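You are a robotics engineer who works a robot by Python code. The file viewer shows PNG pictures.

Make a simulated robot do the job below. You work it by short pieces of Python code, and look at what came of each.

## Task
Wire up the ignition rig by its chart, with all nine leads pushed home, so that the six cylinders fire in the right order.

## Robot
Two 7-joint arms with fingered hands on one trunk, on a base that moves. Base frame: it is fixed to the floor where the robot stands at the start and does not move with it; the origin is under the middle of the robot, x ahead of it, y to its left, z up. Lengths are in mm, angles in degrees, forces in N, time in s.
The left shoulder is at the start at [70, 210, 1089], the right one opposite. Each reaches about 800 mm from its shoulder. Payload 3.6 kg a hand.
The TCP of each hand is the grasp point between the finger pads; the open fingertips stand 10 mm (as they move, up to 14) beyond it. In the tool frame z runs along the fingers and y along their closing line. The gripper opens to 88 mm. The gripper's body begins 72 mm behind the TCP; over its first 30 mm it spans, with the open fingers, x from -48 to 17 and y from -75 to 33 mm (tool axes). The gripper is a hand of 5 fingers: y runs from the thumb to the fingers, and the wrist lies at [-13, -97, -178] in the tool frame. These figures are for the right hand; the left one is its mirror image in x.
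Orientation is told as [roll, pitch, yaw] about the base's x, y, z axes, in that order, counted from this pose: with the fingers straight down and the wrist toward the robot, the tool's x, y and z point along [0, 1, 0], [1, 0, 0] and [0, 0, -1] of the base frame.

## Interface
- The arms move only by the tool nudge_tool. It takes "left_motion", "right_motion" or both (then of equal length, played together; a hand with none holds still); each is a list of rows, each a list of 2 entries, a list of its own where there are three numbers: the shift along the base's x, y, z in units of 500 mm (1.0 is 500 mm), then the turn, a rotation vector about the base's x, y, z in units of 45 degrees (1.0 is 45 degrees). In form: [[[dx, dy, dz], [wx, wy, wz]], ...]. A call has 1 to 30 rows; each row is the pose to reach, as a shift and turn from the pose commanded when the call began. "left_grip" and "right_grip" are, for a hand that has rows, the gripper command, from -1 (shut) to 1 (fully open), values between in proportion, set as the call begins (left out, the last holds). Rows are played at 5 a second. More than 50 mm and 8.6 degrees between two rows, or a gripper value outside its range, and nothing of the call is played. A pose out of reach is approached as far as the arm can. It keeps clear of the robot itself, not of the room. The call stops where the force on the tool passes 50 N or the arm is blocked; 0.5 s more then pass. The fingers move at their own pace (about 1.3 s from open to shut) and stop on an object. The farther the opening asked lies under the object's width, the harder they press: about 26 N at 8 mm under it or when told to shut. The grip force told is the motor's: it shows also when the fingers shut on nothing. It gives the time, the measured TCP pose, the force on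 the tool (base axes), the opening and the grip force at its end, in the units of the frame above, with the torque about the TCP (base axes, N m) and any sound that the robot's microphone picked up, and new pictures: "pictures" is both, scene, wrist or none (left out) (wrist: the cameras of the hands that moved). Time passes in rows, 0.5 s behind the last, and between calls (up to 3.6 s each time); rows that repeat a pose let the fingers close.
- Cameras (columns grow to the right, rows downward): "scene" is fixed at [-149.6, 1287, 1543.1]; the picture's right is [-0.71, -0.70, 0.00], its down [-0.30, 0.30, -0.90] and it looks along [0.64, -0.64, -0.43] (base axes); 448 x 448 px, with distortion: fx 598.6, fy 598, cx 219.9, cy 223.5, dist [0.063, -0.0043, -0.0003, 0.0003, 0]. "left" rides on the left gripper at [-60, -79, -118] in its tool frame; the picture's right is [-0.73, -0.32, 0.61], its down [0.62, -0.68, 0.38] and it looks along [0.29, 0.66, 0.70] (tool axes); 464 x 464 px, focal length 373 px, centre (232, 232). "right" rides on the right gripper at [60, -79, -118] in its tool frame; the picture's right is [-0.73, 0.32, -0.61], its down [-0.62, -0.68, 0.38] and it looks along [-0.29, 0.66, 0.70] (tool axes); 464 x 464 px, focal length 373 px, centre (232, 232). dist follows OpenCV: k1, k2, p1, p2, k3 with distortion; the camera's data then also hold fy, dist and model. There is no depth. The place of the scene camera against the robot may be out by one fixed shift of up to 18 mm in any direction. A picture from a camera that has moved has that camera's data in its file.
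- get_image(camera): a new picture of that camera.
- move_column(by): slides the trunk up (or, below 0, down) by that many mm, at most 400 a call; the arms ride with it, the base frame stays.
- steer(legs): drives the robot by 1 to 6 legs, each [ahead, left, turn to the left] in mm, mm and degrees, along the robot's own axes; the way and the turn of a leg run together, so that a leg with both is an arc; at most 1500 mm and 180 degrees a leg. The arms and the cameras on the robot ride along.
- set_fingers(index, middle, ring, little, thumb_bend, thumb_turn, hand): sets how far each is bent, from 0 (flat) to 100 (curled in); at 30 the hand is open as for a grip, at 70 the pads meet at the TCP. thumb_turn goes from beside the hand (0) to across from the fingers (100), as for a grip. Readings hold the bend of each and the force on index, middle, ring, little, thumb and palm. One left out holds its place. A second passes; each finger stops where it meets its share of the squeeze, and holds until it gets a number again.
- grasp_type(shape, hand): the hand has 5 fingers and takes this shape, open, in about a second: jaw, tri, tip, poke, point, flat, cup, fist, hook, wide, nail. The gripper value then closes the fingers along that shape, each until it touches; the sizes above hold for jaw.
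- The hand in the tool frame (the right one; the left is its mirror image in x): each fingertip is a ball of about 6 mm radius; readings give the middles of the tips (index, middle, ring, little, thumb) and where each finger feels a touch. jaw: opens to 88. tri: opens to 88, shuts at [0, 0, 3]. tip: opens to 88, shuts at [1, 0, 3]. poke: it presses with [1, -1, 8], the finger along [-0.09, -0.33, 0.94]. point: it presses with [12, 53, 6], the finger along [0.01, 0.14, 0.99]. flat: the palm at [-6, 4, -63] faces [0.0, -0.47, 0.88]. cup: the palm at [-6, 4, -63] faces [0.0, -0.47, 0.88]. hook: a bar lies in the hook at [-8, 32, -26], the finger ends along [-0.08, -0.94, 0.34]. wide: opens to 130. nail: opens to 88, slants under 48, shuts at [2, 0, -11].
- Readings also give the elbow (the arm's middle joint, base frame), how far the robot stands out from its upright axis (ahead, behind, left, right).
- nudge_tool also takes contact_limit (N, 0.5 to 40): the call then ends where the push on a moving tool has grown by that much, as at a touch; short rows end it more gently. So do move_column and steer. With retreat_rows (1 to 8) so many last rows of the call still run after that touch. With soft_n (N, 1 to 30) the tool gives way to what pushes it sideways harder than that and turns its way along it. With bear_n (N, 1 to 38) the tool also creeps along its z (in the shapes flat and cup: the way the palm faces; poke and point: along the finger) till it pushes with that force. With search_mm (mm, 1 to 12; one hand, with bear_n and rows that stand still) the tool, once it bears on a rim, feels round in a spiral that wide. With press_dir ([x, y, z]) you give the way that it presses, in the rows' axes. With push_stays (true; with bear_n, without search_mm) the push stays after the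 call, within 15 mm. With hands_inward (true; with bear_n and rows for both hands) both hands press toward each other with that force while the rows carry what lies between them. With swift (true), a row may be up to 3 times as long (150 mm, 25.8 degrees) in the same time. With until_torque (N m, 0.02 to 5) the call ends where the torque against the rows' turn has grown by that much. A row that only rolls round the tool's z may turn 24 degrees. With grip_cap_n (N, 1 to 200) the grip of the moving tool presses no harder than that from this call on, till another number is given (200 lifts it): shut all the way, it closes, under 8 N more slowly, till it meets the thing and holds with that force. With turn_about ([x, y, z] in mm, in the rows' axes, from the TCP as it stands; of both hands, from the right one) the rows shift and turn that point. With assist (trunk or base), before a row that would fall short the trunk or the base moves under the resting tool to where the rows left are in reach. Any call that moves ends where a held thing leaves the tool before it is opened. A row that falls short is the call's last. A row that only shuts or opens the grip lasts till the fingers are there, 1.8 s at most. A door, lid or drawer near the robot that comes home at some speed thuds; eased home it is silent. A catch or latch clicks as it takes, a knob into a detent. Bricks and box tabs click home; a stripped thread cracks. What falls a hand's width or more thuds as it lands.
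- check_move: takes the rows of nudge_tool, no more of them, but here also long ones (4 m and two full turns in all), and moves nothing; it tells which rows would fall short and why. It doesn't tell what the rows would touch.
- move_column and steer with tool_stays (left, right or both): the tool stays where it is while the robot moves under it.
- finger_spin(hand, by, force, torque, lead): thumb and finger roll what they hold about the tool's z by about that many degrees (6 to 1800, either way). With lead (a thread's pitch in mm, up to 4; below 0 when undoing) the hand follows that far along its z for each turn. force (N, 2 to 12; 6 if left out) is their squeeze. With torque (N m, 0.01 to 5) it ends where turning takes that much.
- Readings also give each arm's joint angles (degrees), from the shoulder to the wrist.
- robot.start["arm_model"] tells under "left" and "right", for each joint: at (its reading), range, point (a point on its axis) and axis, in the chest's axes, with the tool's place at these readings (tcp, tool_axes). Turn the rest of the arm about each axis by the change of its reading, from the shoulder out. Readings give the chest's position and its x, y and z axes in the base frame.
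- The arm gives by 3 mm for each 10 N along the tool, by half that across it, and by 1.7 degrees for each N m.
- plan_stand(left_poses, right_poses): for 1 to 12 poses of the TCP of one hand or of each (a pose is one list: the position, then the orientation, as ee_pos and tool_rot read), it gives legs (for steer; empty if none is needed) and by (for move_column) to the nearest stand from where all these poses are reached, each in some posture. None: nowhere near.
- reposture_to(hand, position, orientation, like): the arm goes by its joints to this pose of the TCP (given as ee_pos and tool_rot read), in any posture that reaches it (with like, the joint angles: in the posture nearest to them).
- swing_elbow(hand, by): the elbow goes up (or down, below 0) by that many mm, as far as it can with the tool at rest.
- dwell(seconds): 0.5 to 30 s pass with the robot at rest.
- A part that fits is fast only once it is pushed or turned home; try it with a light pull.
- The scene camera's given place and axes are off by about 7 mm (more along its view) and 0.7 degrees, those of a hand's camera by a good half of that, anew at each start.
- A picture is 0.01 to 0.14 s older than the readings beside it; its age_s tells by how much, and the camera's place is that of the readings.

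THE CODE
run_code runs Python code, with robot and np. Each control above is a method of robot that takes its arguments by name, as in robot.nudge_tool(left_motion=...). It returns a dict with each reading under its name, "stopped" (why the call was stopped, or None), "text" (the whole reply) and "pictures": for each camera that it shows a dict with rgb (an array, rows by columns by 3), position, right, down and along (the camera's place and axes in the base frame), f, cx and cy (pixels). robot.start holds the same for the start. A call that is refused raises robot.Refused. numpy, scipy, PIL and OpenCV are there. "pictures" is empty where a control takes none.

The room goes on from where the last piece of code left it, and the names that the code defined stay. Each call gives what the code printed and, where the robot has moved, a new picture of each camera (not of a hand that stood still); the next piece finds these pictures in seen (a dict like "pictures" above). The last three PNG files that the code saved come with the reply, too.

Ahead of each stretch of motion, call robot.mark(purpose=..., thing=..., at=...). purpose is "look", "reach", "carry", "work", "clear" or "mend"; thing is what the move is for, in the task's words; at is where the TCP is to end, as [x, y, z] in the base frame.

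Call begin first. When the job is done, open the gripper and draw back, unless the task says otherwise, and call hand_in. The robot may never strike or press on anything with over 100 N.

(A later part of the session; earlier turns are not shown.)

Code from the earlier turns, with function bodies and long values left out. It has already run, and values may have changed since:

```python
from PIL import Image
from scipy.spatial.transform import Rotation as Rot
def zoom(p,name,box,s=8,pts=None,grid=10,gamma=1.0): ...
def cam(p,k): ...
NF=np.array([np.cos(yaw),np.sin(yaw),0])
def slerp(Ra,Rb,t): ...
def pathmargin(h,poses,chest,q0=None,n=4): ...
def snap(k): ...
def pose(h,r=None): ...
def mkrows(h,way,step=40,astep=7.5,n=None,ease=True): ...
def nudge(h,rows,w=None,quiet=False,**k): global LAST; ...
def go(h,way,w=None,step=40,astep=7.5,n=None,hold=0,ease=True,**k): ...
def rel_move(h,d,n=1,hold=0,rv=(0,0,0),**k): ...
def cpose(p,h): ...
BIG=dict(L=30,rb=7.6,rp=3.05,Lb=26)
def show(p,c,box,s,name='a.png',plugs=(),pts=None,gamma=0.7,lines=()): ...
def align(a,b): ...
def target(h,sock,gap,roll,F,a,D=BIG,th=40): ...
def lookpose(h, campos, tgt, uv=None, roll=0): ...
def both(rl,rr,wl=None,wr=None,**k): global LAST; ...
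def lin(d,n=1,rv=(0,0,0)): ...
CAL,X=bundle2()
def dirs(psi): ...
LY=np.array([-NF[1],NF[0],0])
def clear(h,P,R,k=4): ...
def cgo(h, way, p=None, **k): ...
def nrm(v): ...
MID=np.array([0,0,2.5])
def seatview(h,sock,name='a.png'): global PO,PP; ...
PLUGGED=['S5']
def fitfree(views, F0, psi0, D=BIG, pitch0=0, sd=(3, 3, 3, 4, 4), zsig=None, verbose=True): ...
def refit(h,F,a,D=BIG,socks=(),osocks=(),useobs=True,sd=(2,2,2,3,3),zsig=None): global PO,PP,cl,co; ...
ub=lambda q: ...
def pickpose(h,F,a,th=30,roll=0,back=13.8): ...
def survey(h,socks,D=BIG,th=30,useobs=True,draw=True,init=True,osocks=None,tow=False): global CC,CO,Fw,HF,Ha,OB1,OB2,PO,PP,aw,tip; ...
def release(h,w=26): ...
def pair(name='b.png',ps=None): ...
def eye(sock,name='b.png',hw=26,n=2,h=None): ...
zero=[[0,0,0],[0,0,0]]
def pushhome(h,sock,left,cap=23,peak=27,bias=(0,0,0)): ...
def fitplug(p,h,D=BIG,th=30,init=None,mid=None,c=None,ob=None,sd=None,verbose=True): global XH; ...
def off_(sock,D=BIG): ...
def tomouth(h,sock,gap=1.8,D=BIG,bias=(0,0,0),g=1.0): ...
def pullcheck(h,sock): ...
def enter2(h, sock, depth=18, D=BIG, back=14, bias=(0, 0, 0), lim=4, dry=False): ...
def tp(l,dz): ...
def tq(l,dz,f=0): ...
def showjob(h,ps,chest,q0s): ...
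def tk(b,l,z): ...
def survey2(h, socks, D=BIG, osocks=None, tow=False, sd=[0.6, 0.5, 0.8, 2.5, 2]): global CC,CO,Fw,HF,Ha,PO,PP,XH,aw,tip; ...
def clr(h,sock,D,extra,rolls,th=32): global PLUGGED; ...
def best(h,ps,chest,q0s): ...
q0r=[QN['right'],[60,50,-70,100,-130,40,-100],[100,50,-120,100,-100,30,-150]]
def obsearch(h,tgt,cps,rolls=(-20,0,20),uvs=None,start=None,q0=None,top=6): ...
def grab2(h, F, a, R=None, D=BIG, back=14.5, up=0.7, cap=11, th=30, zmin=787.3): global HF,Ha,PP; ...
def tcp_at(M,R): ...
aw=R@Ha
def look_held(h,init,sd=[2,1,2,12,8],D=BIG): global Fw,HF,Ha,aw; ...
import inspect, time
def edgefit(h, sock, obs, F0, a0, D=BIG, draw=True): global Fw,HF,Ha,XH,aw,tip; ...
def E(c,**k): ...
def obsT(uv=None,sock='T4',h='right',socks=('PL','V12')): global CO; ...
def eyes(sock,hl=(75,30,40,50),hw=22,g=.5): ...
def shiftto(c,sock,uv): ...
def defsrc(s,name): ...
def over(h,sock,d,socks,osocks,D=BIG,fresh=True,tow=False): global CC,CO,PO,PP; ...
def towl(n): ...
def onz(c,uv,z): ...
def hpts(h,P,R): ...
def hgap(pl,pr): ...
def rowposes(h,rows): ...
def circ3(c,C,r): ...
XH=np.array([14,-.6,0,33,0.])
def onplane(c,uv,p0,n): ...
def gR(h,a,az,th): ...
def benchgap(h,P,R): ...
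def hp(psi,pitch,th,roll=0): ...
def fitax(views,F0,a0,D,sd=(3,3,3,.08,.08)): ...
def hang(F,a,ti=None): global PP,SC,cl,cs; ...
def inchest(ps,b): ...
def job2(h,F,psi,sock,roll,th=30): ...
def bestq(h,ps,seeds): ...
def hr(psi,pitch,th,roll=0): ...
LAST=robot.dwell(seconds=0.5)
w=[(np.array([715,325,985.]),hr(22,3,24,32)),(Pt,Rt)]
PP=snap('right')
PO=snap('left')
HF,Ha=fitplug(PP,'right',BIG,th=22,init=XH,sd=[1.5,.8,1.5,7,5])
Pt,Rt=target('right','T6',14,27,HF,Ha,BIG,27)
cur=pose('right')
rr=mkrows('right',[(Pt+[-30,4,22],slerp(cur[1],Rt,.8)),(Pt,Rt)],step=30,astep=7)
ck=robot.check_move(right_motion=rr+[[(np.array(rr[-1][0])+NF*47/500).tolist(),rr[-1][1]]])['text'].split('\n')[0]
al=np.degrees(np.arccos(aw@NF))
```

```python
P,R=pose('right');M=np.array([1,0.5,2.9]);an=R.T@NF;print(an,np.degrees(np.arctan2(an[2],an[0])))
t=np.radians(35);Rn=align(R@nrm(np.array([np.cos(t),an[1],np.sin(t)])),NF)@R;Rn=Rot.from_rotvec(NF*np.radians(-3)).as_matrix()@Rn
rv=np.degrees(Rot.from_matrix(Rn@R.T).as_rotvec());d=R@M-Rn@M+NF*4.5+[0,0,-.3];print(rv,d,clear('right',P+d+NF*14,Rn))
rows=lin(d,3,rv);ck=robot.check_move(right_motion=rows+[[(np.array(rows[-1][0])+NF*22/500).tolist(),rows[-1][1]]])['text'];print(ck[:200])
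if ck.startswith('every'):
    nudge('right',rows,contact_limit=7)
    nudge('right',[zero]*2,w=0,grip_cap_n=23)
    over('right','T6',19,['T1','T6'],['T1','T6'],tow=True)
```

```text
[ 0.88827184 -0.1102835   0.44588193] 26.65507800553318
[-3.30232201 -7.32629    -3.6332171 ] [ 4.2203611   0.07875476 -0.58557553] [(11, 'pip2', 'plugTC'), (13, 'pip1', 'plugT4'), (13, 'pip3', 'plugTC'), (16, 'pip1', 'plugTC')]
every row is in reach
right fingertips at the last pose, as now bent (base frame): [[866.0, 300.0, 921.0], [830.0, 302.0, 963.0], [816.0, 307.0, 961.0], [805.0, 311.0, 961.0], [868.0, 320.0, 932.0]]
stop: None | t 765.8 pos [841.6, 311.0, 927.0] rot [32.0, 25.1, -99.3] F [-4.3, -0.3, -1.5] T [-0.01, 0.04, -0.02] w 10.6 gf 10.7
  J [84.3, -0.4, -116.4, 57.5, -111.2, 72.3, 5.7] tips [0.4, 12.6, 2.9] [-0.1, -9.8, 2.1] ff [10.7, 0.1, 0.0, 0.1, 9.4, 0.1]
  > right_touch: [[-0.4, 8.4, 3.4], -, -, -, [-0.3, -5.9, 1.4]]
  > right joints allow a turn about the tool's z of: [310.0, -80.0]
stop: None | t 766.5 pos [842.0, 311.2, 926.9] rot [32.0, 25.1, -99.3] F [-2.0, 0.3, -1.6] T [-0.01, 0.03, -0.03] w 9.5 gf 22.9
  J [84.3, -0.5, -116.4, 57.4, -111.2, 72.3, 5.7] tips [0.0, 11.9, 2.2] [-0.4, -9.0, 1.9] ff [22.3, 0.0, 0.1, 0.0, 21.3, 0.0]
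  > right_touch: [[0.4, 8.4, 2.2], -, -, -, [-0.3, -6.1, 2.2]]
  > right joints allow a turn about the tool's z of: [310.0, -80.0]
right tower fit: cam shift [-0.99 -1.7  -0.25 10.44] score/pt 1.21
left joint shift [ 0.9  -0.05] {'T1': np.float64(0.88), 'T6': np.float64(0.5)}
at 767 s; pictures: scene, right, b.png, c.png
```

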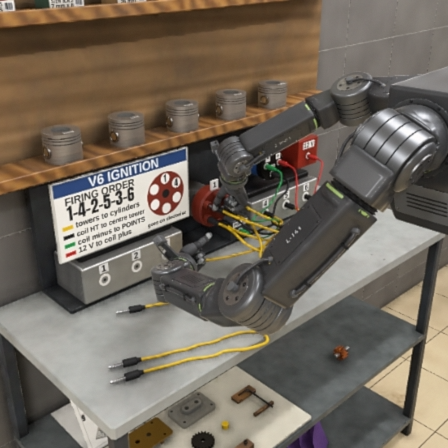

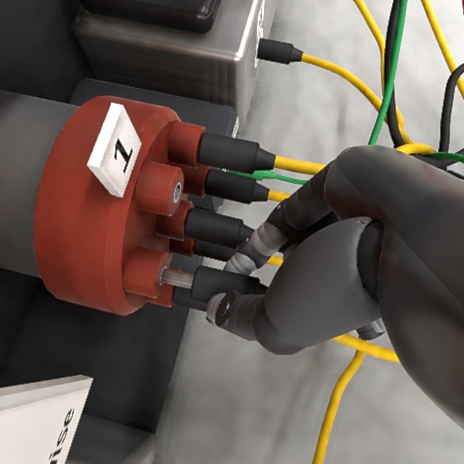

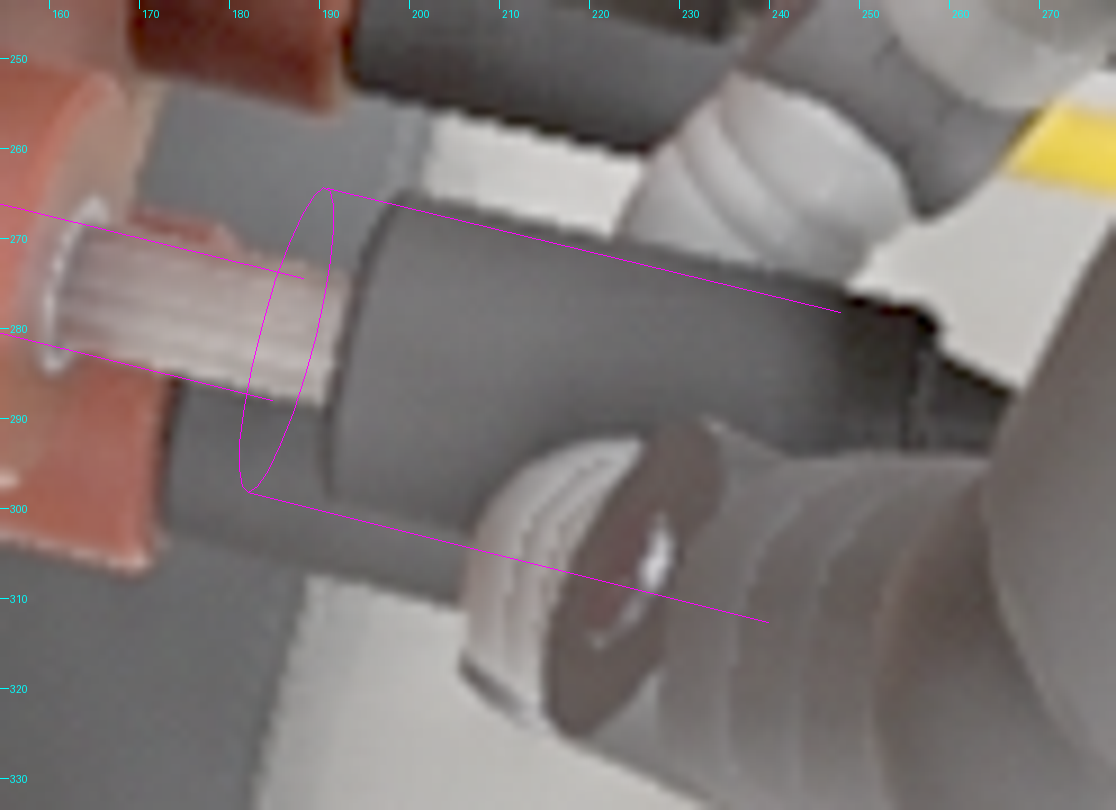

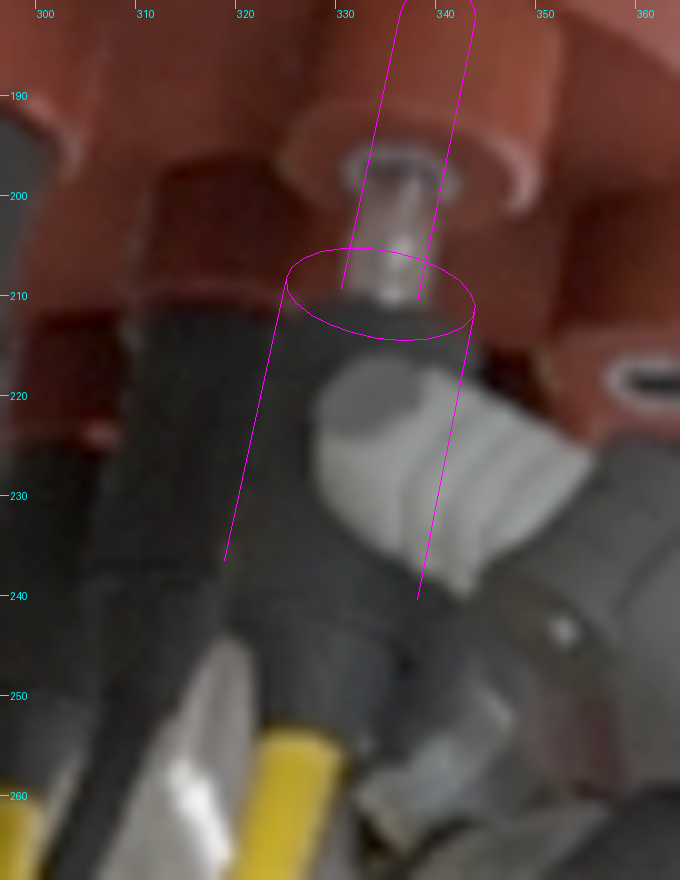

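```python
ok=pushhome('right','T6',14.7,cap=23,bias=LY*2.2+np.array([0,0,-.6]));print(ok)
```

```text
stop: None | t 768.7 pos [859.5, 312.0, 928.8] rot [31.5, 24.9, -99.7] F [-18.8, -4.2, -0.7] T [-0.02, 0.11, -0.09] w 10.2 gf 22.8
  J [79.0, -3.7, -107.9, 45.1, -116.6, 73.9, -3.3] tips [-0.8, 13.3, 2.5] [-3.1, -6.8, 0.7] ff [24.3, 0.0, 0.0, 0.0, 20.4, 0.0]
  > right_touch: [[-0.7, 11.1, 2.9], -, -, -, [-1.7, -3.8, 0.7]]
  > right joints allow a turn about the tool's z of: [40.0, -80.0]
  > heard: snap
True
at 769 s; pictures: scene, right, a.png
```

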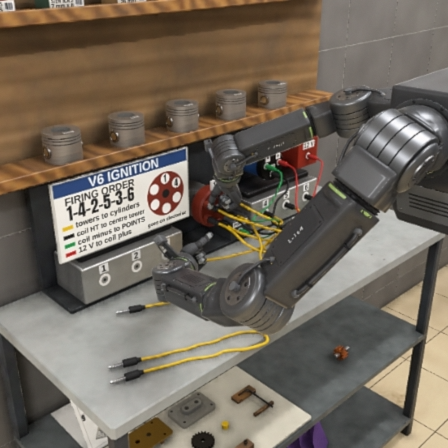

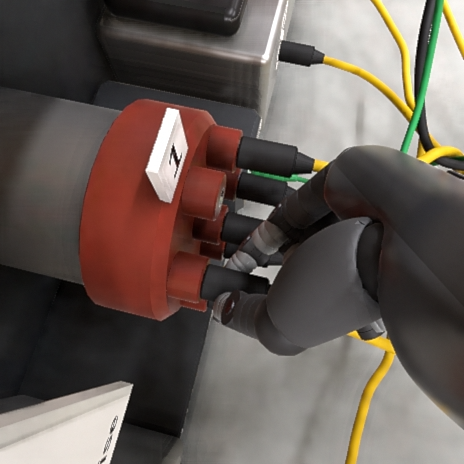

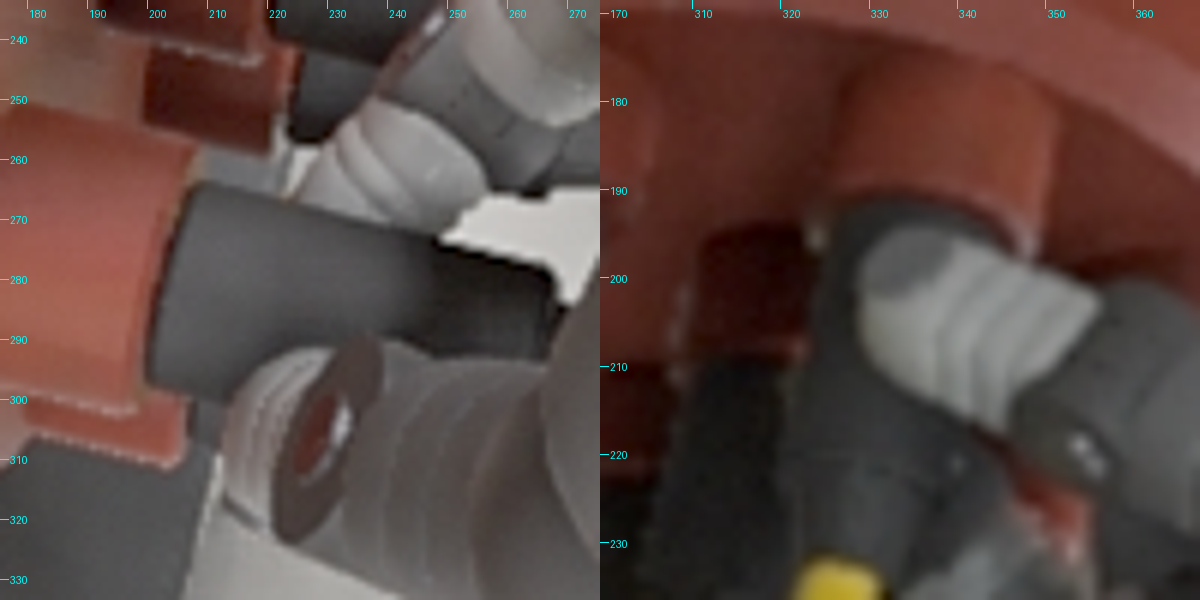

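```python
pullcheck('right','T6');seatview('right','T6');PLUGGED.append('T6')
cs=cam(snap('scene'),'scene')
pl={}
for n,(uf,ub) in {'B1':((129,309.5),(140,307)),'Aa':((122.5,362.5),(135,360)),'Ab':((125,376),(137.5,373))}.items():
    f=onz(cs,uf,788.2);b=onz(cs,ub,788.2);pl[n]=(f,np.degrees(np.arctan2(*(f-b)[1::-1])));print(n,f.round(),round(pl[n][1]))
cA=np.array([onz(cs,u,784) for u in [(141,359),(165,354),(190,346),(215,340),(235,333),(255,331),(264,334),(266.5,340),(262,345),(245,348),(225,351),(210,356),(190,359),(165,365),(143,372)]]);print(cA.round().tolist(),np.linalg.norm(np.diff(cA,axis=0),axis=1).sum())
for sock,pn,rolls in (('S2','B1',(25,40)),('S1','Aa',(25,40)),('T1','Ab',(10,20))):
    ps={r:job2('right',pl[pn][0],pl[pn][1],sock,r,28) for r in rolls};print(sock,[clear('right',*ps[r][-1],1) for r in rolls])
    for b in [(200,560,0,1200),(200,640,0,1200),(200,640,0,1120),(200,720,0,1120),(200,720,0,1200),(200,720,0,1280),(200,640,0,1280)]:
        print('  ',b,'pick',bestq('right',inchest(ps[rolls[0]][:1],b),q0r)[0],'ins',[[m for m,q in bestq('right',inchest(ps[r][1:],b),q0r[1:])] for r in rolls])
```

```text
pull 7.2 N False [856.0, 313.0, 926.9] []
B1 [808. 631. 788.] 67
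Aa [668. 756. 788.] 62
Ab [632. 777. 788.] 65
[[654.0, 721.0, 784.0], [632.0, 677.0, 784.0], [615.0, 624.0, 784.0], [592.0, 574.0, 784.0], [579.0, 527.0, 784.0], [553.0, 492.0, 784.0], [532.0, 487.0, 784.0], [515.0, 499.0, 784.0], [510.0, 519.0, 784.0], [529.0, 550.0, 784.0], [551.0, 586.0, 784.0], [562.0, 619.0, 784.0], [584.0, 653.0, 784.0], [606.0, 700.0, 784.0], [620.0, 743.0, 784.0]] 566.619791953876
S2 [[(8, 'pip1', 'bankL')], [(8, 'pip1', 'bankL')]]
   (200, 560, 0, 1200) pick (10, [70, 6, -111, 67, -154, 49, -47]) ins [[12, 15], [20, 24]]
   (200, 640, 0, 1200) pick (4, [66, 21, -102, 78, -160, 48, -55]) ins [[13, 17], [21, 26]]
   (200, 640, 0, 1120) pick (13, [76, 25, -103, 89, -151, 55, -57]) ins [[11, 13], [17, 20]]
   (200, 720, 0, 1120) pick (12, [70, 38, -95, 94, -152, 51, -67]) ins [[12, 14], [19, 22]]
   (200, 720, 0, 1200) pick (3, [58, 33, -90, 83, -161, 45, -67]) ins [[14, 19], [24, 27]]
   (200, 720, 0, 1280) pick (-1, [62, 25, -110, 65, -164, 31, -50]) ins [[20, 27], [31, 36]]
   (200, 640, 0, 1280) pick (0, [66, 10, -121, 60, -164, 36, -36]) ins [[18, 24], [28, 33]]
S1 [[(8, 'pip1', 'bankL')], [(8, 'pip1', 'bankL')]]
   (200, 560, 0, 1200) pick (6, [73, -17, -124, 74, -148, 71, -22]) ins [[4, -1], [18, -1]]
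   (200, 640, 0, 1200) pick (9, [79, -5, -129, 91, -152, 72, -14]) ins [[11, 13], [20, 24]]
   (200, 640, 0, 1120) pick (9, [95, -6, -128, 102, -140, 72, -11]) ins [[9, 10], [16, 19]]
   (200, 720, 0, 1120) pick (7, [94, 10, -129, 114, -150, 74, -13]) ins [[11, 12], [17, 20]]
   (200, 720, 0, 1200) pick (4, [81, 8, -132, 103, -160, 72, -12]) ins [[13, 17], [21, 26]]
   (200, 720, 0, 1280) pick (0, [73, 1, -140, 88, -164, 65, -5]) ins [[18, 19], [28, 31]]
   (200, 640, 0, 1280) pick (3, [65, -7, -131, 75, -161, 66, -16]) ins [[16, -1], [26, -1]]
T1 [[(17, 'pip1', 'tow')], [(11, 'pip2', 'plugT4')]]
   (200, 560, 0, 1200) pick (3, [72, -20, -125, 76, -148, 73, -21]) ins [[6, 9], [9, 13]]
   (200, 640, 0, 1200) pick (7, [79, -9, -131, 94, -152, 74, -12]) ins [[7, 11], [11, 15]]
   (200, 640, 0, 1120) pick (7, [96, -11, -129, 105, -139, 74, -7]) ins [[4, 7], [7, 10]]
   (200, 720, 0, 1120) pick (7, [98, 2, -134, 118, -148, 74, -4]) ins [[6, 10], [9, 13]]
   (200, 720, 0, 1200) pick (5, [82, 3, -135, 107, -159, 75, -8]) ins [[11, 16], [16, 19]]
   (200, 720, 0, 1280) pick (0, [73, -3, -143, 91, -164, 68, -2]) ins [[18, 23], [24, 27]]
   (200, 640, 0, 1280) pick (3, [65, -10, -132, 78, -161, 69, -14]) ins [[11, 17], [17, 22]]
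at 770 s; pictures: scene, right, left, a.png
```

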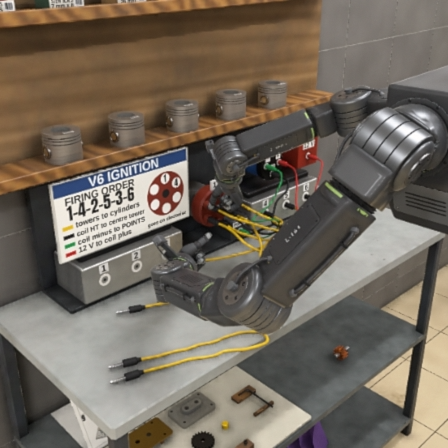

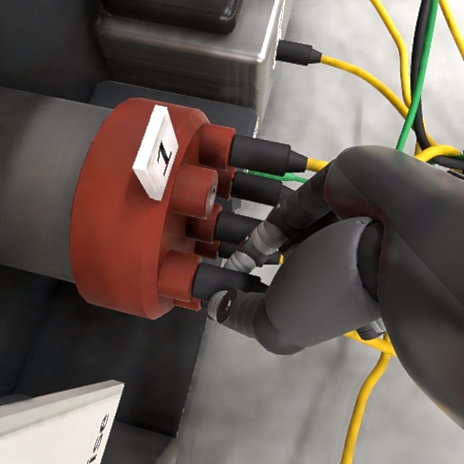

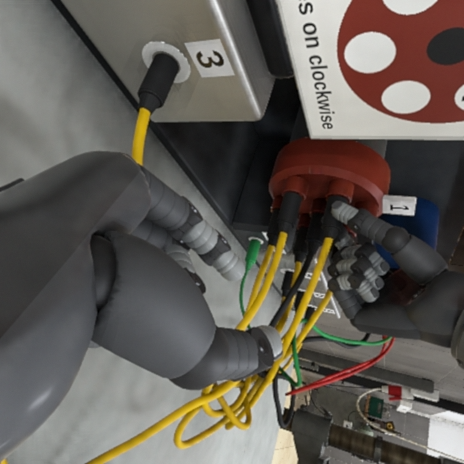

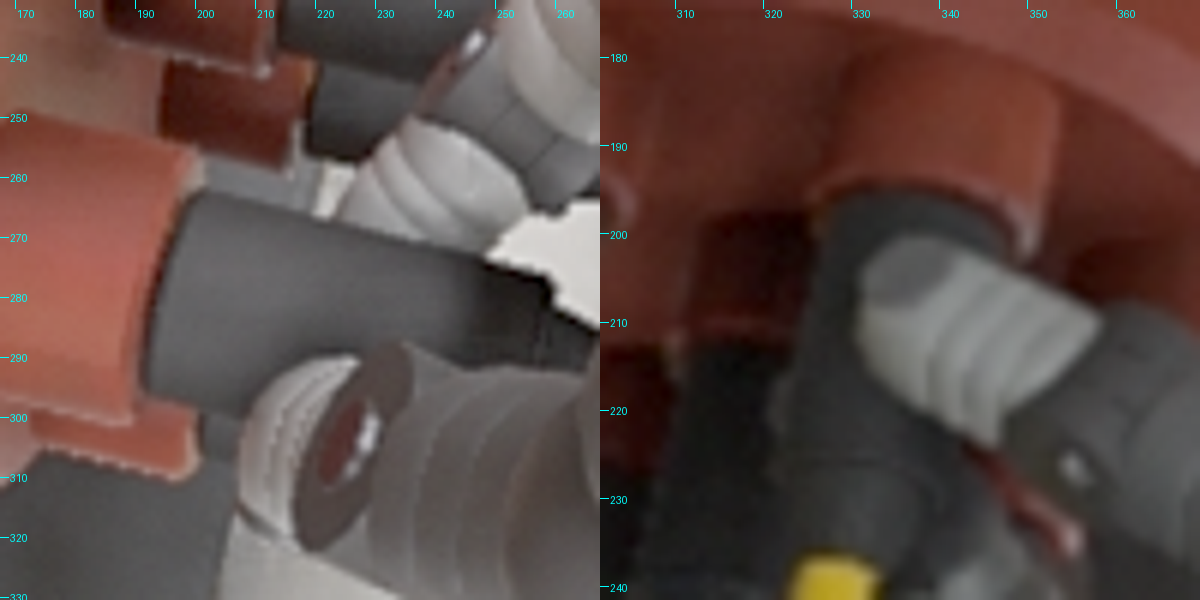

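```python
JB={'S2':job2('right',pl['B1'][0],pl['B1'][1],'S2',30,25),'S1':job2('right',pl['Aa'][0],pl['Aa'][1],'S1',30,25),'T1':job2('right',pl['Ab'][0],pl['Ab'][1],'T1',15,25)}
t0=time.time();out=[]
for bx,by,hd in [(200,680,0),(150,680,0),(150,760,0),(180,720,-12),(180,800,-12),(140,800,-12),(160,800,-22),(160,880,-22)]:
    for bz in (1130,1200):
        b=(bx,by,hd,bz);r={k:(bestq('right',inchest(v[:1],b),q0r[1:])[0][0],min(m for m,q in bestq('right',inchest(v[1:],b),q0r[1:]))) for k,v in JB.items()};print(b,r)
print(time.time()-t0)
```

```text
(200, 680, 0, 1130) {'S2': (14, 13), 'S1': (9, 13), 'T1': (7, 6)}
(200, 680, 0, 1200) {'S2': (6, 16), 'S1': (9, 15), 'T1': (6, 10)}
(150, 680, 0, 1130) {'S2': (20, 14), 'S1': (11, -1), 'T1': (10, 9)}
(150, 680, 0, 1200) {'S2': (14, 18), 'S1': (12, -1), 'T1': (12, 14)}
(150, 760, 0, 1130) {'S2': (22, 16), 'S1': (10, 14), 'T1': (8, 13)}
(150, 760, 0, 1200) {'S2': (15, 21), 'S1': (3, -1), 'T1': (3, 13)}
(180, 720, -12, 1130) {'S2': (23, 16), 'S1': (13, -1), 'T1': (10, 12)}
(180, 720, -12, 1200) {'S2': (17, -1), 'S1': (9, -1), 'T1': (7, 16)}
(180, 800, -12, 1130) {'S2': (26, 18), 'S1': (9, 15), 'T1': (8, -1)}
(180, 800, -12, 1200) {'S2': (20, -1), 'S1': (1, -1), 'T1': (0, -1)}
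(140, 800, -12, 1130) {'S2': (37, -1), 'S1': (12, -1), 'T1': (10, -1)}
(140, 800, -12, 1200) {'S2': (34, -1), 'S1': (4, -1), 'T1': (2, -1)}
(160, 800, -22, 1130) {'S2': (27, -1), 'S1': (13, -1), 'T1': (11, -1)}
(160, 800, -22, 1200) {'S2': (18, -1), 'S1': (5, -1), 'T1': (3, -1)}
(160, 880, -22, 1130) {'S2': (33, -1), 'S1': (10, -1), 'T1': (7, -1)}
(160, 880, -22, 1200) {'S2': (21, -1), 'S1': (1, -1), 'T1': (0, -1)}
8.310527086257935
at 770 s; pictures: none, as the robot has not moved
```

```python
ch=np.array(LAST['chest position']);chN=np.array([188,712,1150.]);SH=chN-ch;print(ch,SH,LAST['robot x, y, heading'])
curL=pose('left');out=[]
picks=[JB[k][0] for k in JB]+[JB['S1'][2],JB['S2'][2]]
for cp in [(x,y,z) for x in (730,780) for y in (900,950) for z in (890,930)]:
    for roll in (-60,-45,-25):
        Pq,Rq=lookpose('left',np.array(cp,float),(X['S1']+X['S2'])/2-NF*20,roll=roll)
        o=pathmargin('left',[(curL[0]+SH,curL[1]),(Pq,Rq)],chN,q0=np.array(LAST['left_joint angles']),n=3);A,r=hpts('left',Pq,Rq)
        out.append((round(o[1][0]),cp,roll,Pq.round().tolist(),o[1][1].tolist(),'low',round((A[:,2]-r).min()),'gap',round(min(hgap((Pq,Rq),p) for p in picks))))
for o in sorted(out,key=lambda o:-o[0])[:12]: print(o)
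```

```text
[ 202.5  322.7 1265.2] [ -14.5  389.3 -115.2] [196.8, 319.9, 0.9]
(37, (730, 900, 930), -60, [742.0, 758.0, 870.0], [19.0, 24.0, -26.0, 87.0, 93.0, -44.0, 82.0], 'low', 801, 'gap', 48)
(34, (730, 900, 930), -45, [748.0, 764.0, 860.0], [21.0, 22.0, -24.0, 81.0, 96.0, -47.0, 61.0], 'low', 791, 'gap', 54)
(33, (730, 900, 890), -60, [745.0, 753.0, 846.0], [17.0, 16.0, -20.0, 78.0, 100.0, -48.0, 66.0], 'low', 773, 'gap', 40)
(30, (730, 900, 890), -45, [751.0, 757.0, 835.0], [20.0, 15.0, -18.0, 71.0, 103.0, -51.0, 45.0], 'low', 762, 'gap', 46)
(30, (730, 900, 930), -25, [759.0, 772.0, 849.0], [24.0, 20.0, -21.0, 73.0, 100.0, -51.0, 35.0], 'low', 788, 'gap', 64)
(29, (730, 950, 930), -60, [735.0, 806.0, 874.0], [18.0, 28.0, -21.0, 84.0, 103.0, -52.0, 74.0], 'low', 804, 'gap', 79)
(26, (730, 950, 930), -45, [741.0, 811.0, 864.0], [20.0, 26.0, -20.0, 78.0, 105.0, -55.0, 54.0], 'low', 794, 'gap', 84)
(26, (780, 900, 930), -60, [771.0, 759.0, 868.0], [31.0, 22.0, -29.0, 71.0, 103.0, -55.0, 71.0], 'low', 800, 'gap', 72)
(25, (730, 900, 890), -25, [762.0, 764.0, 824.0], [25.0, 13.0, -16.0, 60.0, 106.0, -56.0, 19.0], 'low', 759, 'gap', 57)
(25, (730, 950, 890), -60, [737.0, 802.0, 849.0], [17.0, 21.0, -16.0, 75.0, 107.0, -56.0, 61.0], 'low', 775, 'gap', 67)
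(23, (780, 900, 930), -45, [778.0, 764.0, 858.0], [33.0, 20.0, -28.0, 63.0, 105.0, -58.0, 50.0], 'low', 790, 'gap', 78)
(22, (730, 950, 890), -45, [743.0, 806.0, 838.0], [20.0, 19.0, -16.0, 68.0, 110.0, -59.0, 41.0], 'low', 764, 'gap', 72)
at 770 s; pictures: none, as the robot has not moved
```

```python
robot.mark(purpose='clear',thing='plug of lead 6 in tower 6',at=[815,290,975])
release('right',22)
PqL,RqL=lookpose('left',np.array([742,918,945.]),(X['S1']+X['S2'])/2-NF*20,roll=-55)
Pk,Rk=pickpose('right',pl['B1'][0],dirs(pl['B1'][1])[0],24,back=14.8);cur=pose('right')
PrT=Pk+np.array([-45,-15,110])-SH;print(PqL,PrT)
wr=[(cur[0]-cur[1][:,2]*45,cur[1]),(np.array([790,255,1005.]),hr(25,0,28,22)),(PrT,Rk)];wl=[(pose('left')[0]+[-5,0,15],pose('left')[1]),(PqL-SH,RqL)]
n=len(mkrows('right',wr,step=30,astep=8));rr=mkrows('right',wr,n=n);rl=mkrows('left',wl,n=n)
pl_,pr_=rowposes('left',rl),rowposes('right',rr);g=[round(hgap(a,b)) for a,b in zip(pl_,pr_)];print(n,g,[clear('right',*p,1)[0] for p in pr_[:5]])
o=pathmargin('right',[cur]+pr_,np.array(LAST['chest position']),q0=np.array(LAST['right_joint angles']),n=1);print([round(m) for m,q in o],o[-1][1])
ck=robot.check_move(left_motion=rl,right_motion=rr)['text'];print(ck[:400])
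```

```text
[747.6642718  779.55028899 877.38340776] [ 771.81093482  212.45255123 1016.88833751]
14 [113, 135, 143, 146, 148, 148, 148, 148, 148, 147, 145, 144, 141, 140] [(22, 'pip2', 'plugT4'), (39, 'pip2', 'plugT4'), (54, 'pip2', 'plugT4'), (63, 'pip2', 'plugT4'), (70, 'pip2', 'plugT4')]
[10, 9, 9, 11, 13, 14, 15, 16, 17, 18, 18, 19, 19, 20, 20] [  88.   42. -104.  108. -140.   61.  -65.]
every row is in reach
left fingertips at the last pose, as now bent (base frame): [[775.0, 383.0, 978.0], [754.0, 427.0, 982.0], [741.0, 431.0, 975.0], [732.0, 435.0, 968.0], [752.0, 390.0, 1009.0]]
right fingertips at the last pose, as now bent (base frame): [[789.0, 207.0, 1015.0], [759.0, 192.0, 1056.0], [751.0, 178.0, 1057.0], [746.0, 168.0, 1057.0], [756.0, 220.0, 1017.0]]
at 771 s; pictures: scene, right
```

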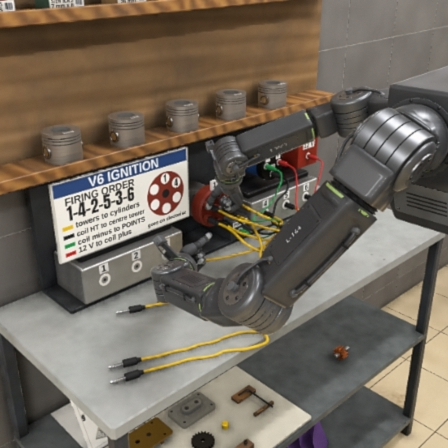

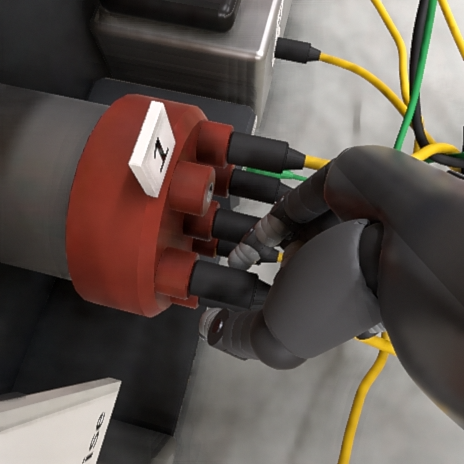

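```python
both(rl,rr,wr=30)
if LAST['stopped'] is None:
    PP=snap('right');PO=snap('left');pair('b.png')
    robot.mark(purpose='reach',thing='free plug of lead 2',at=Pk.round().tolist())
    LAST=robot.steer(legs=[[-8,400,-0.9]]);print(LAST['stopped'],LAST['robot x, y, heading'],LAST['chest position'],LAST['left_ee_pos'],LAST['right_ee_pos'])
    if LAST['stopped'] is None:
        LAST=robot.move_column(by=-112);print(LAST['stopped'],LAST['chest position'],LAST['left_ee_pos'],LAST['right_ee_pos'],LAST['right_joint angles'],LAST['left_joint angles'])
        PP=snap('right');PO=snap('left');pair('a.png')
```

```text
stop: None | t 774.7 pos [764.9, 392.1, 993.4] rot [-113.1, 52.2, -14.9] F [0.4, -0.1, -1.6] T [0.02, 0.0, 0.01] w 26.7 gf 0.2
  J [36.0, 38.1, -51.3, 82.4, 120.6, -34.7, 67.2] tips [0.4, 19.3, 3.1] [-0.4, -20.1, 2.4] ff [0.1, 0.1, 0.0, 0.0, 0.0, 0.0]
  > left joints allow a turn about the tool's z of: [100.0, -60.0]
  > right joints allow a turn about the tool's z of: [120.0, -130.0]
stop: None | t 774.7 pos [772.4, 213.1, 1018.6] rot [24.2, 0.0, -22.8] F [0.1, 0.7, -0.3] T [0.02, 0.0, 0.0] w 27.2 gf 0.1
  J [103.3, 38.6, -123.6, 109.6, -138.6, 52.4, -52.3] tips [-0.1, 21.2, 4.3] [0.0, -21.0, 2.6] ff [0.1, 0.1, 0.0, 0.0, 0.0, 0.0]
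  > left joints allow a turn about the tool's z of: [100.0, -60.0]
  > right joints allow a turn about the tool's z of: [120.0, -130.0]
None [187.9, 713.3, -0.1] [190.5, 710.0, 1265.4] [755.7, 772.3, 993.8] [760.9, 593.9, 1017.4]
None [189.4, 713.8, 1154.3] [753.8, 772.6, 882.1] [760.3, 594.8, 907.7] [103.4, 38.7, -123.7, 109.6, -138.7, 52.2, -52.2] [35.9, 38.2, -51.3, 82.6, 120.5, -34.6, 67.3]
at 779 s; pictures: scene, right, left, b.png, a.png
```

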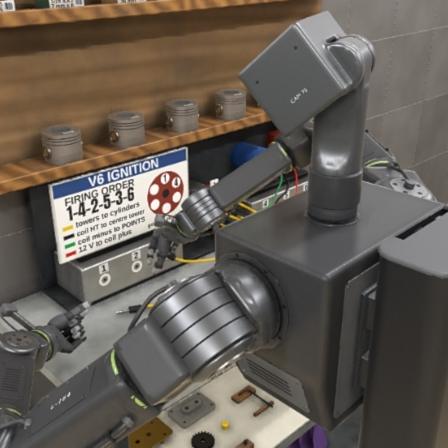

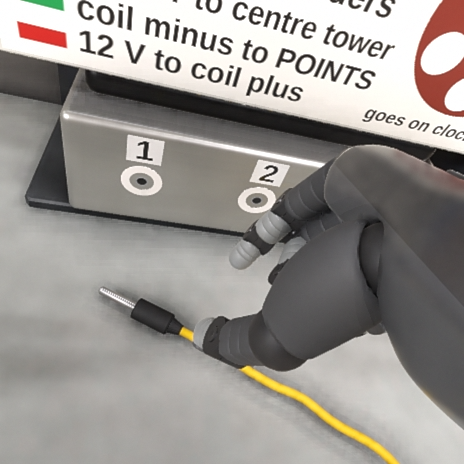

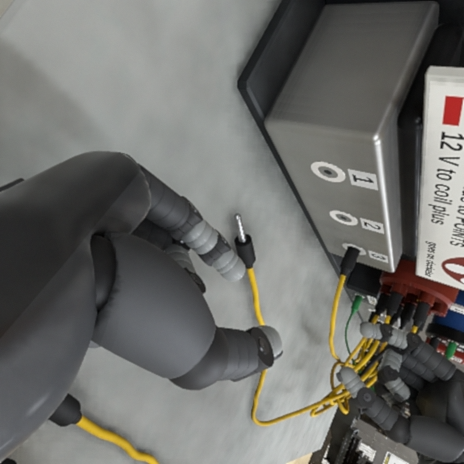

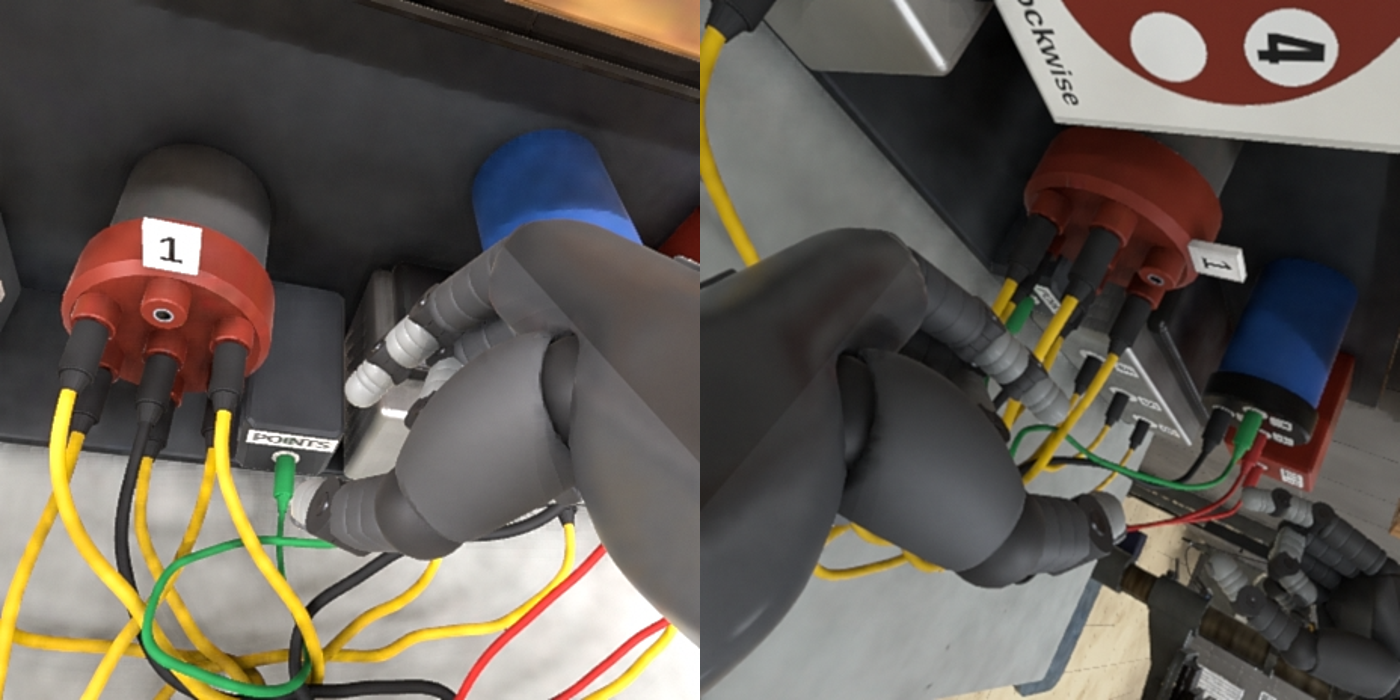

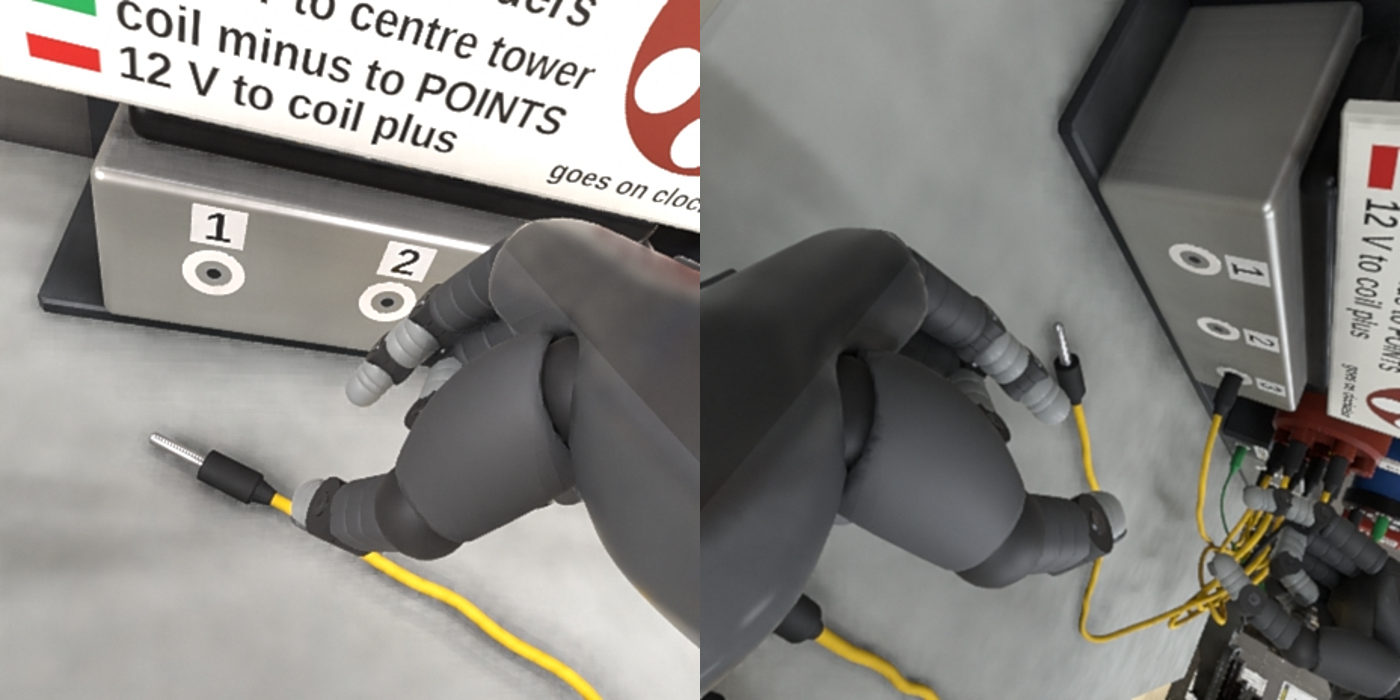

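```python
cl=cam(PP,'right');f=onz(cl,(135,310),788.2);b=onz(cl,(168,323.5),788.2)
FB,aB=fitfree([(PP,cl)],f,np.degrees(np.arctan2(*(f-b)[1::-1])),BIG,0,(3,3,.5,3,1),zsig=.3)
Pk,Rk=pickpose('right',FB,aB,23,back=14.8);print(clear('right',Pk,Rk))
cgo('right',[(Pk+[0,0,22],Rk)],p=PP,w=32,step=35)
FB,aB=refit('right',FB,aB,BIG,useobs=False,zsig=.3)
```

```text
plug at [806.  631.  788.2  61.9  -0.3] score 131.5
[(22, 'pip2', 'table'), (22, 'pip3', 'table'), (24, 'pip4', 'table'), (28, 'pip1', 'table')]
stop: None | t 780.5 pos [798.6, 617.3, 811.7] rot [22.9, 0.1, -28.0] F [0.1, -0.2, -0.5] T [0.0, 0.05, 0.02] w 30.0 gf 0.1
  J [88.6, 26.9, -122.5, 90.5, -145.2, 50.0, -46.6] tips [0.4, 23.0, 4.0] [-0.4, -24.0, 2.4] ff [0.0, 0.0, 0.0, 0.0, 0.1, 0.1]
  > right joints allow a turn about the tool's z of: [100.0, -140.0]
plug at [807.5 632.1 788.1  62.5  -1. ] score 115.3
body centre in tool [-6.3  0.1 22.9] axis [ 0.91 -0.01  0.41]
at 781 s; pictures: scene, right, a.png
```

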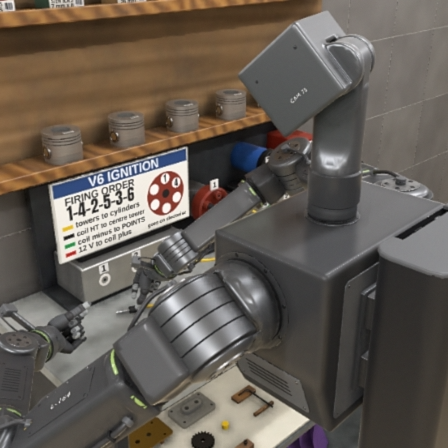

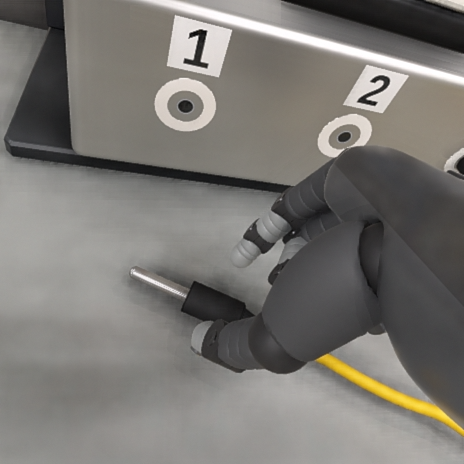

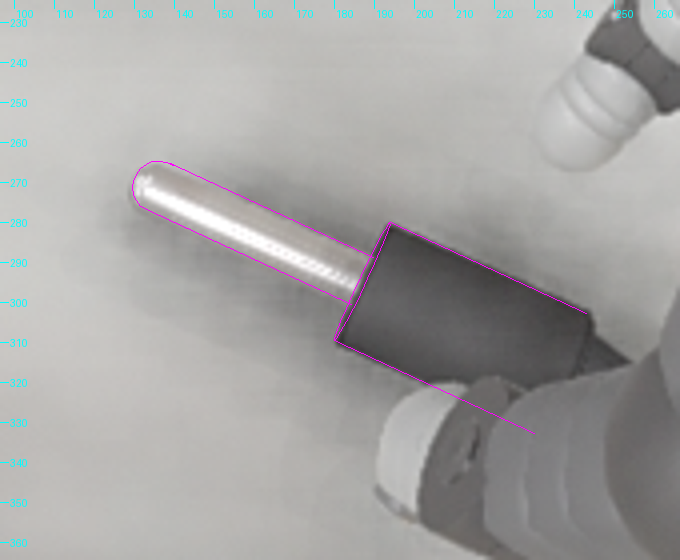

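```python
grab2('right',FB,aB,back=14.8,up=0.0,th=23)
```

```text
down: True [799.6, 618.8, 791.2] [-1.1, 1.1, 0.1] []
stop: None | t 784.4 pos [800.0, 618.3, 791.3] rot [22.2, -0.2, -27.4] F [0.0, -0.5, -0.4] T [-0.01, -0.05, -0.02] w 7.9 gf 10.8
  J [86.0, 25.4, -122.8, 87.3, -146.7, 48.8, -46.6] tips [5.6, 9.3, 3.4] [0.5, -12.0, 2.0] ff [10.2, 0.0, 0.1, 0.1, 10.4, 0.0]
  > right_touch: [[5.1, 5.4, 4.1], -, -, -, [1.1, -8.6, 3.3]]
  > right joints allow a turn about the tool's z of: [90.0, -20.0]
plug fit [behind,dy,dn,tilt,yaw] [15.2 -2.3  1.7 28.1 -7.9] score [89.2]
at 784 s; pictures: scene, right, a.png
```

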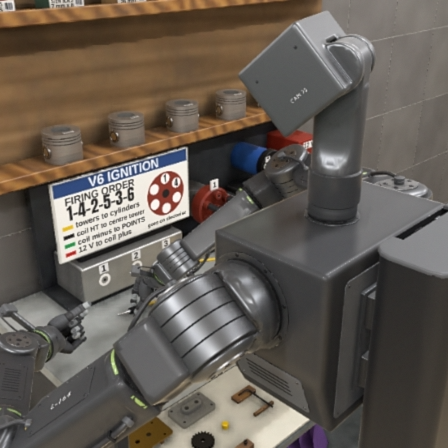

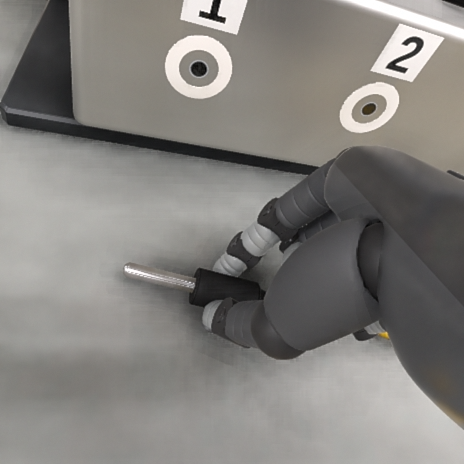

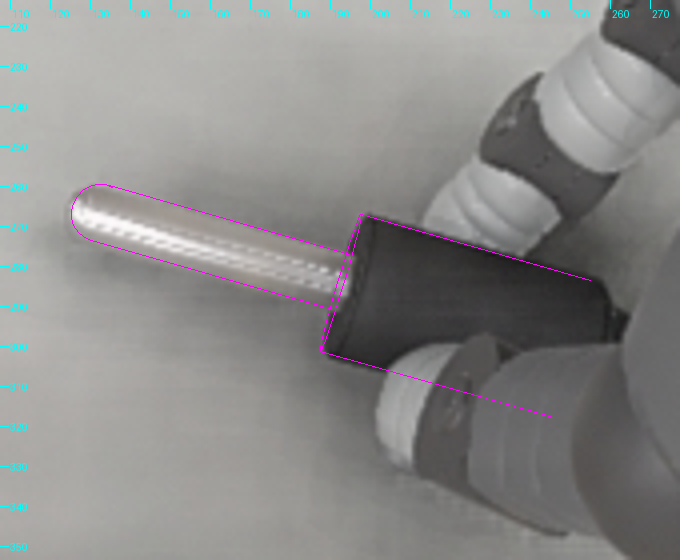

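```python
robot.mark(purpose='mend',thing='pinch on the free plug of lead 2',at=[800,618,789])
rel_move('right',[0,0,-1.2],n=1,hold=1,w=24,quiet=True);print(LAST['right_ee_pos'],LAST['right_wrist_force'],LAST['right_touch'])
FB,aB=refit('right',FB,aB,BIG,useobs=False,zsig=.3);P,R=cpose(PP,'right')
d=FB-aB*14.8-R@(MID+[0,-.6,0])-P;d[2]=-.9 if LAST['right_wrist_force'][2]<1.5 else 0;print(d,P)
rel_move('right',d,n=1,hold=4,w=0,grip_cap_n=11)
PP=snap('right');HF,Ha=fitplug(PP,'right',BIG,th=23,init=[15,-.6,0,23,0],sd=[1.5,.8,1.5,3,4]);P,R=cpose(PP,'right');cl=cam(PP,'right');q=cl.proj(P+R@HF);show(PP,cl,(q[0]-85,q[1]-70,q[0]+85,q[1]+70),4,'b.png',plugs=[(P+R@HF,R@Ha,BIG)])
```

```text
[800.4, 618.4, 791.0] [0.7, -0.7, 2.5] [None, None, None, None, [-5.2, -18.7, 8.9]]
plug at [805.2 631.  788.1  63.6  -1.1] score 107.3
body centre in tool [ 0.1 -1.8  1.1] axis [ 0.92 -0.02  0.4 ]
[-1.82539458 -1.04733583  0.        ] [800.53911267 617.70522257 789.33565394]
stop: None | t 787.2 pos [798.1, 617.8, 789.1] rot [22.2, -0.1, -27.4] F [-0.5, 1.0, 1.5] T [0.0, 0.02, 0.02] w 8.6 gf 6.0
  J [85.9, 25.7, -122.8, 87.5, -146.9, 48.8, -46.5] tips [2.9, 9.1, 3.8] [2.1, -13.0, 3.2] ff [10.4, 0.1, 0.1, 0.0, 12.4, 0.1]
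  > right_touch: [[2.4, 5.9, 3.6], -, -, -, [1.1, -10.9, 3.5]]
  > right joints allow a turn about the tool's z of: [90.0, -20.0]
plug fit [behind,dy,dn,tilt,yaw] [14.4 -2.4  1.4 24.9 -2.5] score [97.2]
at 787 s; pictures: scene, a.png, b.png
```

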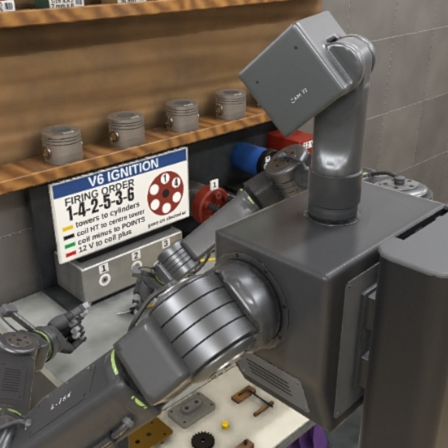

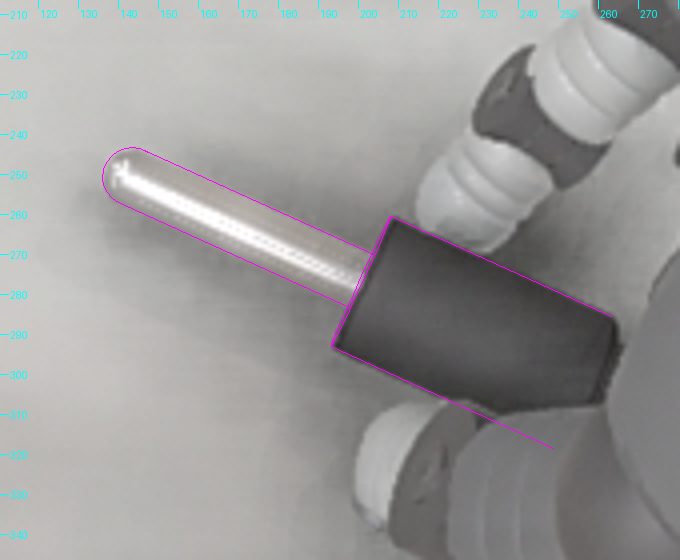

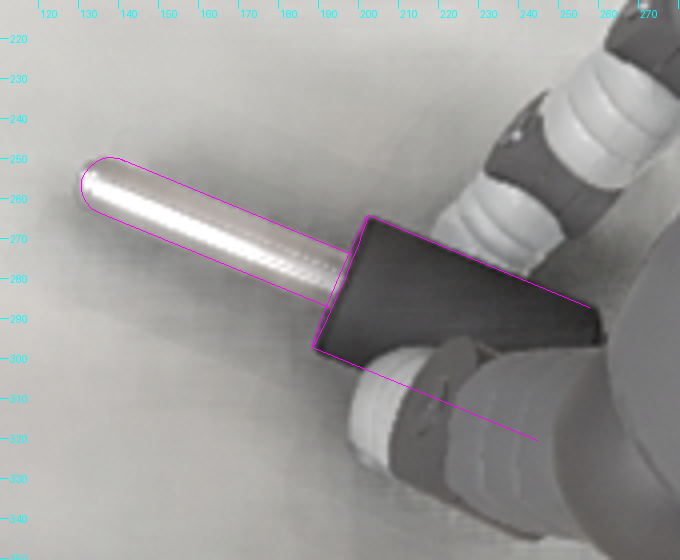

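```python
Pt,Rt=target('right','S2',14,30,HF,Ha,BIG,25);cur=pose('right')
w=[(cur[0]+[-3,-6,28],hr(56,0,23,6)),(np.array([790,575,838.]),hr(25,0,24,22)),(Pt,Rt)];rr=mkrows('right',w,step=25,astep=7.5)
ps=rowposes('right',rr);o=pathmargin('right',[cur]+ps+[(Pt+NF*47,Rt)],np.array(LAST['chest position']),q0=np.array(LAST['right_joint angles']),n=1)
ck=robot.check_move(right_motion=rr+[[(np.array(rr[-1][0])+NF*47/500).tolist(),rr[-1][1]]])['text'].split('\n')[0];print(len(rr),[round(m) for m,q in o],ck,clear('right',Pt+NF*47,Rt))
if ck.startswith('every'):
    robot.mark(purpose='carry',thing='plug of lead 2 to socket 2',at=Pt.round().tolist())
    nudge('right',rr)
    survey('right',['S2','S1'],BIG,th=25,osocks=['S2','S1']);pair('b.png');eye('S2','c.png',hw=36)
```

```text
12 [14, 18, 24, 22, 21, 20, 19, 18, 17, 17, 16, 16, 16, 17] every row is in reach [(7, 'cam', 'chart'), (9, 'pip1', 'bankL'), (16, 'th2', 'bankL'), (19, 'k1', 'bankL')]
stop: None | t 790.5 pos [821.7, 547.6, 840.3] rot [23.0, 29.6, -95.8] F [-0.4, -0.3, -0.1] T [-0.01, 0.0, 0.02] w 7.9 gf 4.7
  J [86.9, 29.1, -109.0, 77.5, -110.4, 67.6, -14.9] tips [0.6, 9.5, 4.2] [0.8, -13.0, 3.6] ff [5.6, 0.1, 0.0, 0.0, 5.5, 0.0]
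  > right_touch: [[-0.4, 7.0, 3.6], -, -, -, [1.3, -7.9, 2.8]]
  > right joints allow a turn about the tool's z of: [320.0, -60.0]
right S2 [-0.8  1.9] 1.60; cam shift [ 0.  -0.8  0. ] [-0.01 -0.   -0.  ] res 0.0
left joint shift [-0.95  1.25] {'S2': np.float64(1.53), 'S1': np.float64(1.62)}
plug fit [behind,dy,dn,tilt,yaw] [13.9 -2.1  2.  26.9 -7.7] score [105.2]
tip rel socket: in -14.2 left 3.5 up 0.7 | axis yaw 5.3 pitch 0.5
plug fit [behind,dy,dn,tilt,yaw] [13.7 -3.   0.6 27.1 -7.3] score [154.9, 154.9, 154.8]
tip rel socket: in -14.3 left 3.5 up 2.1 | axis yaw 5.1 pitch 0.1
at 791 s; pictures: scene, right, a.png, b.png, c.png
```

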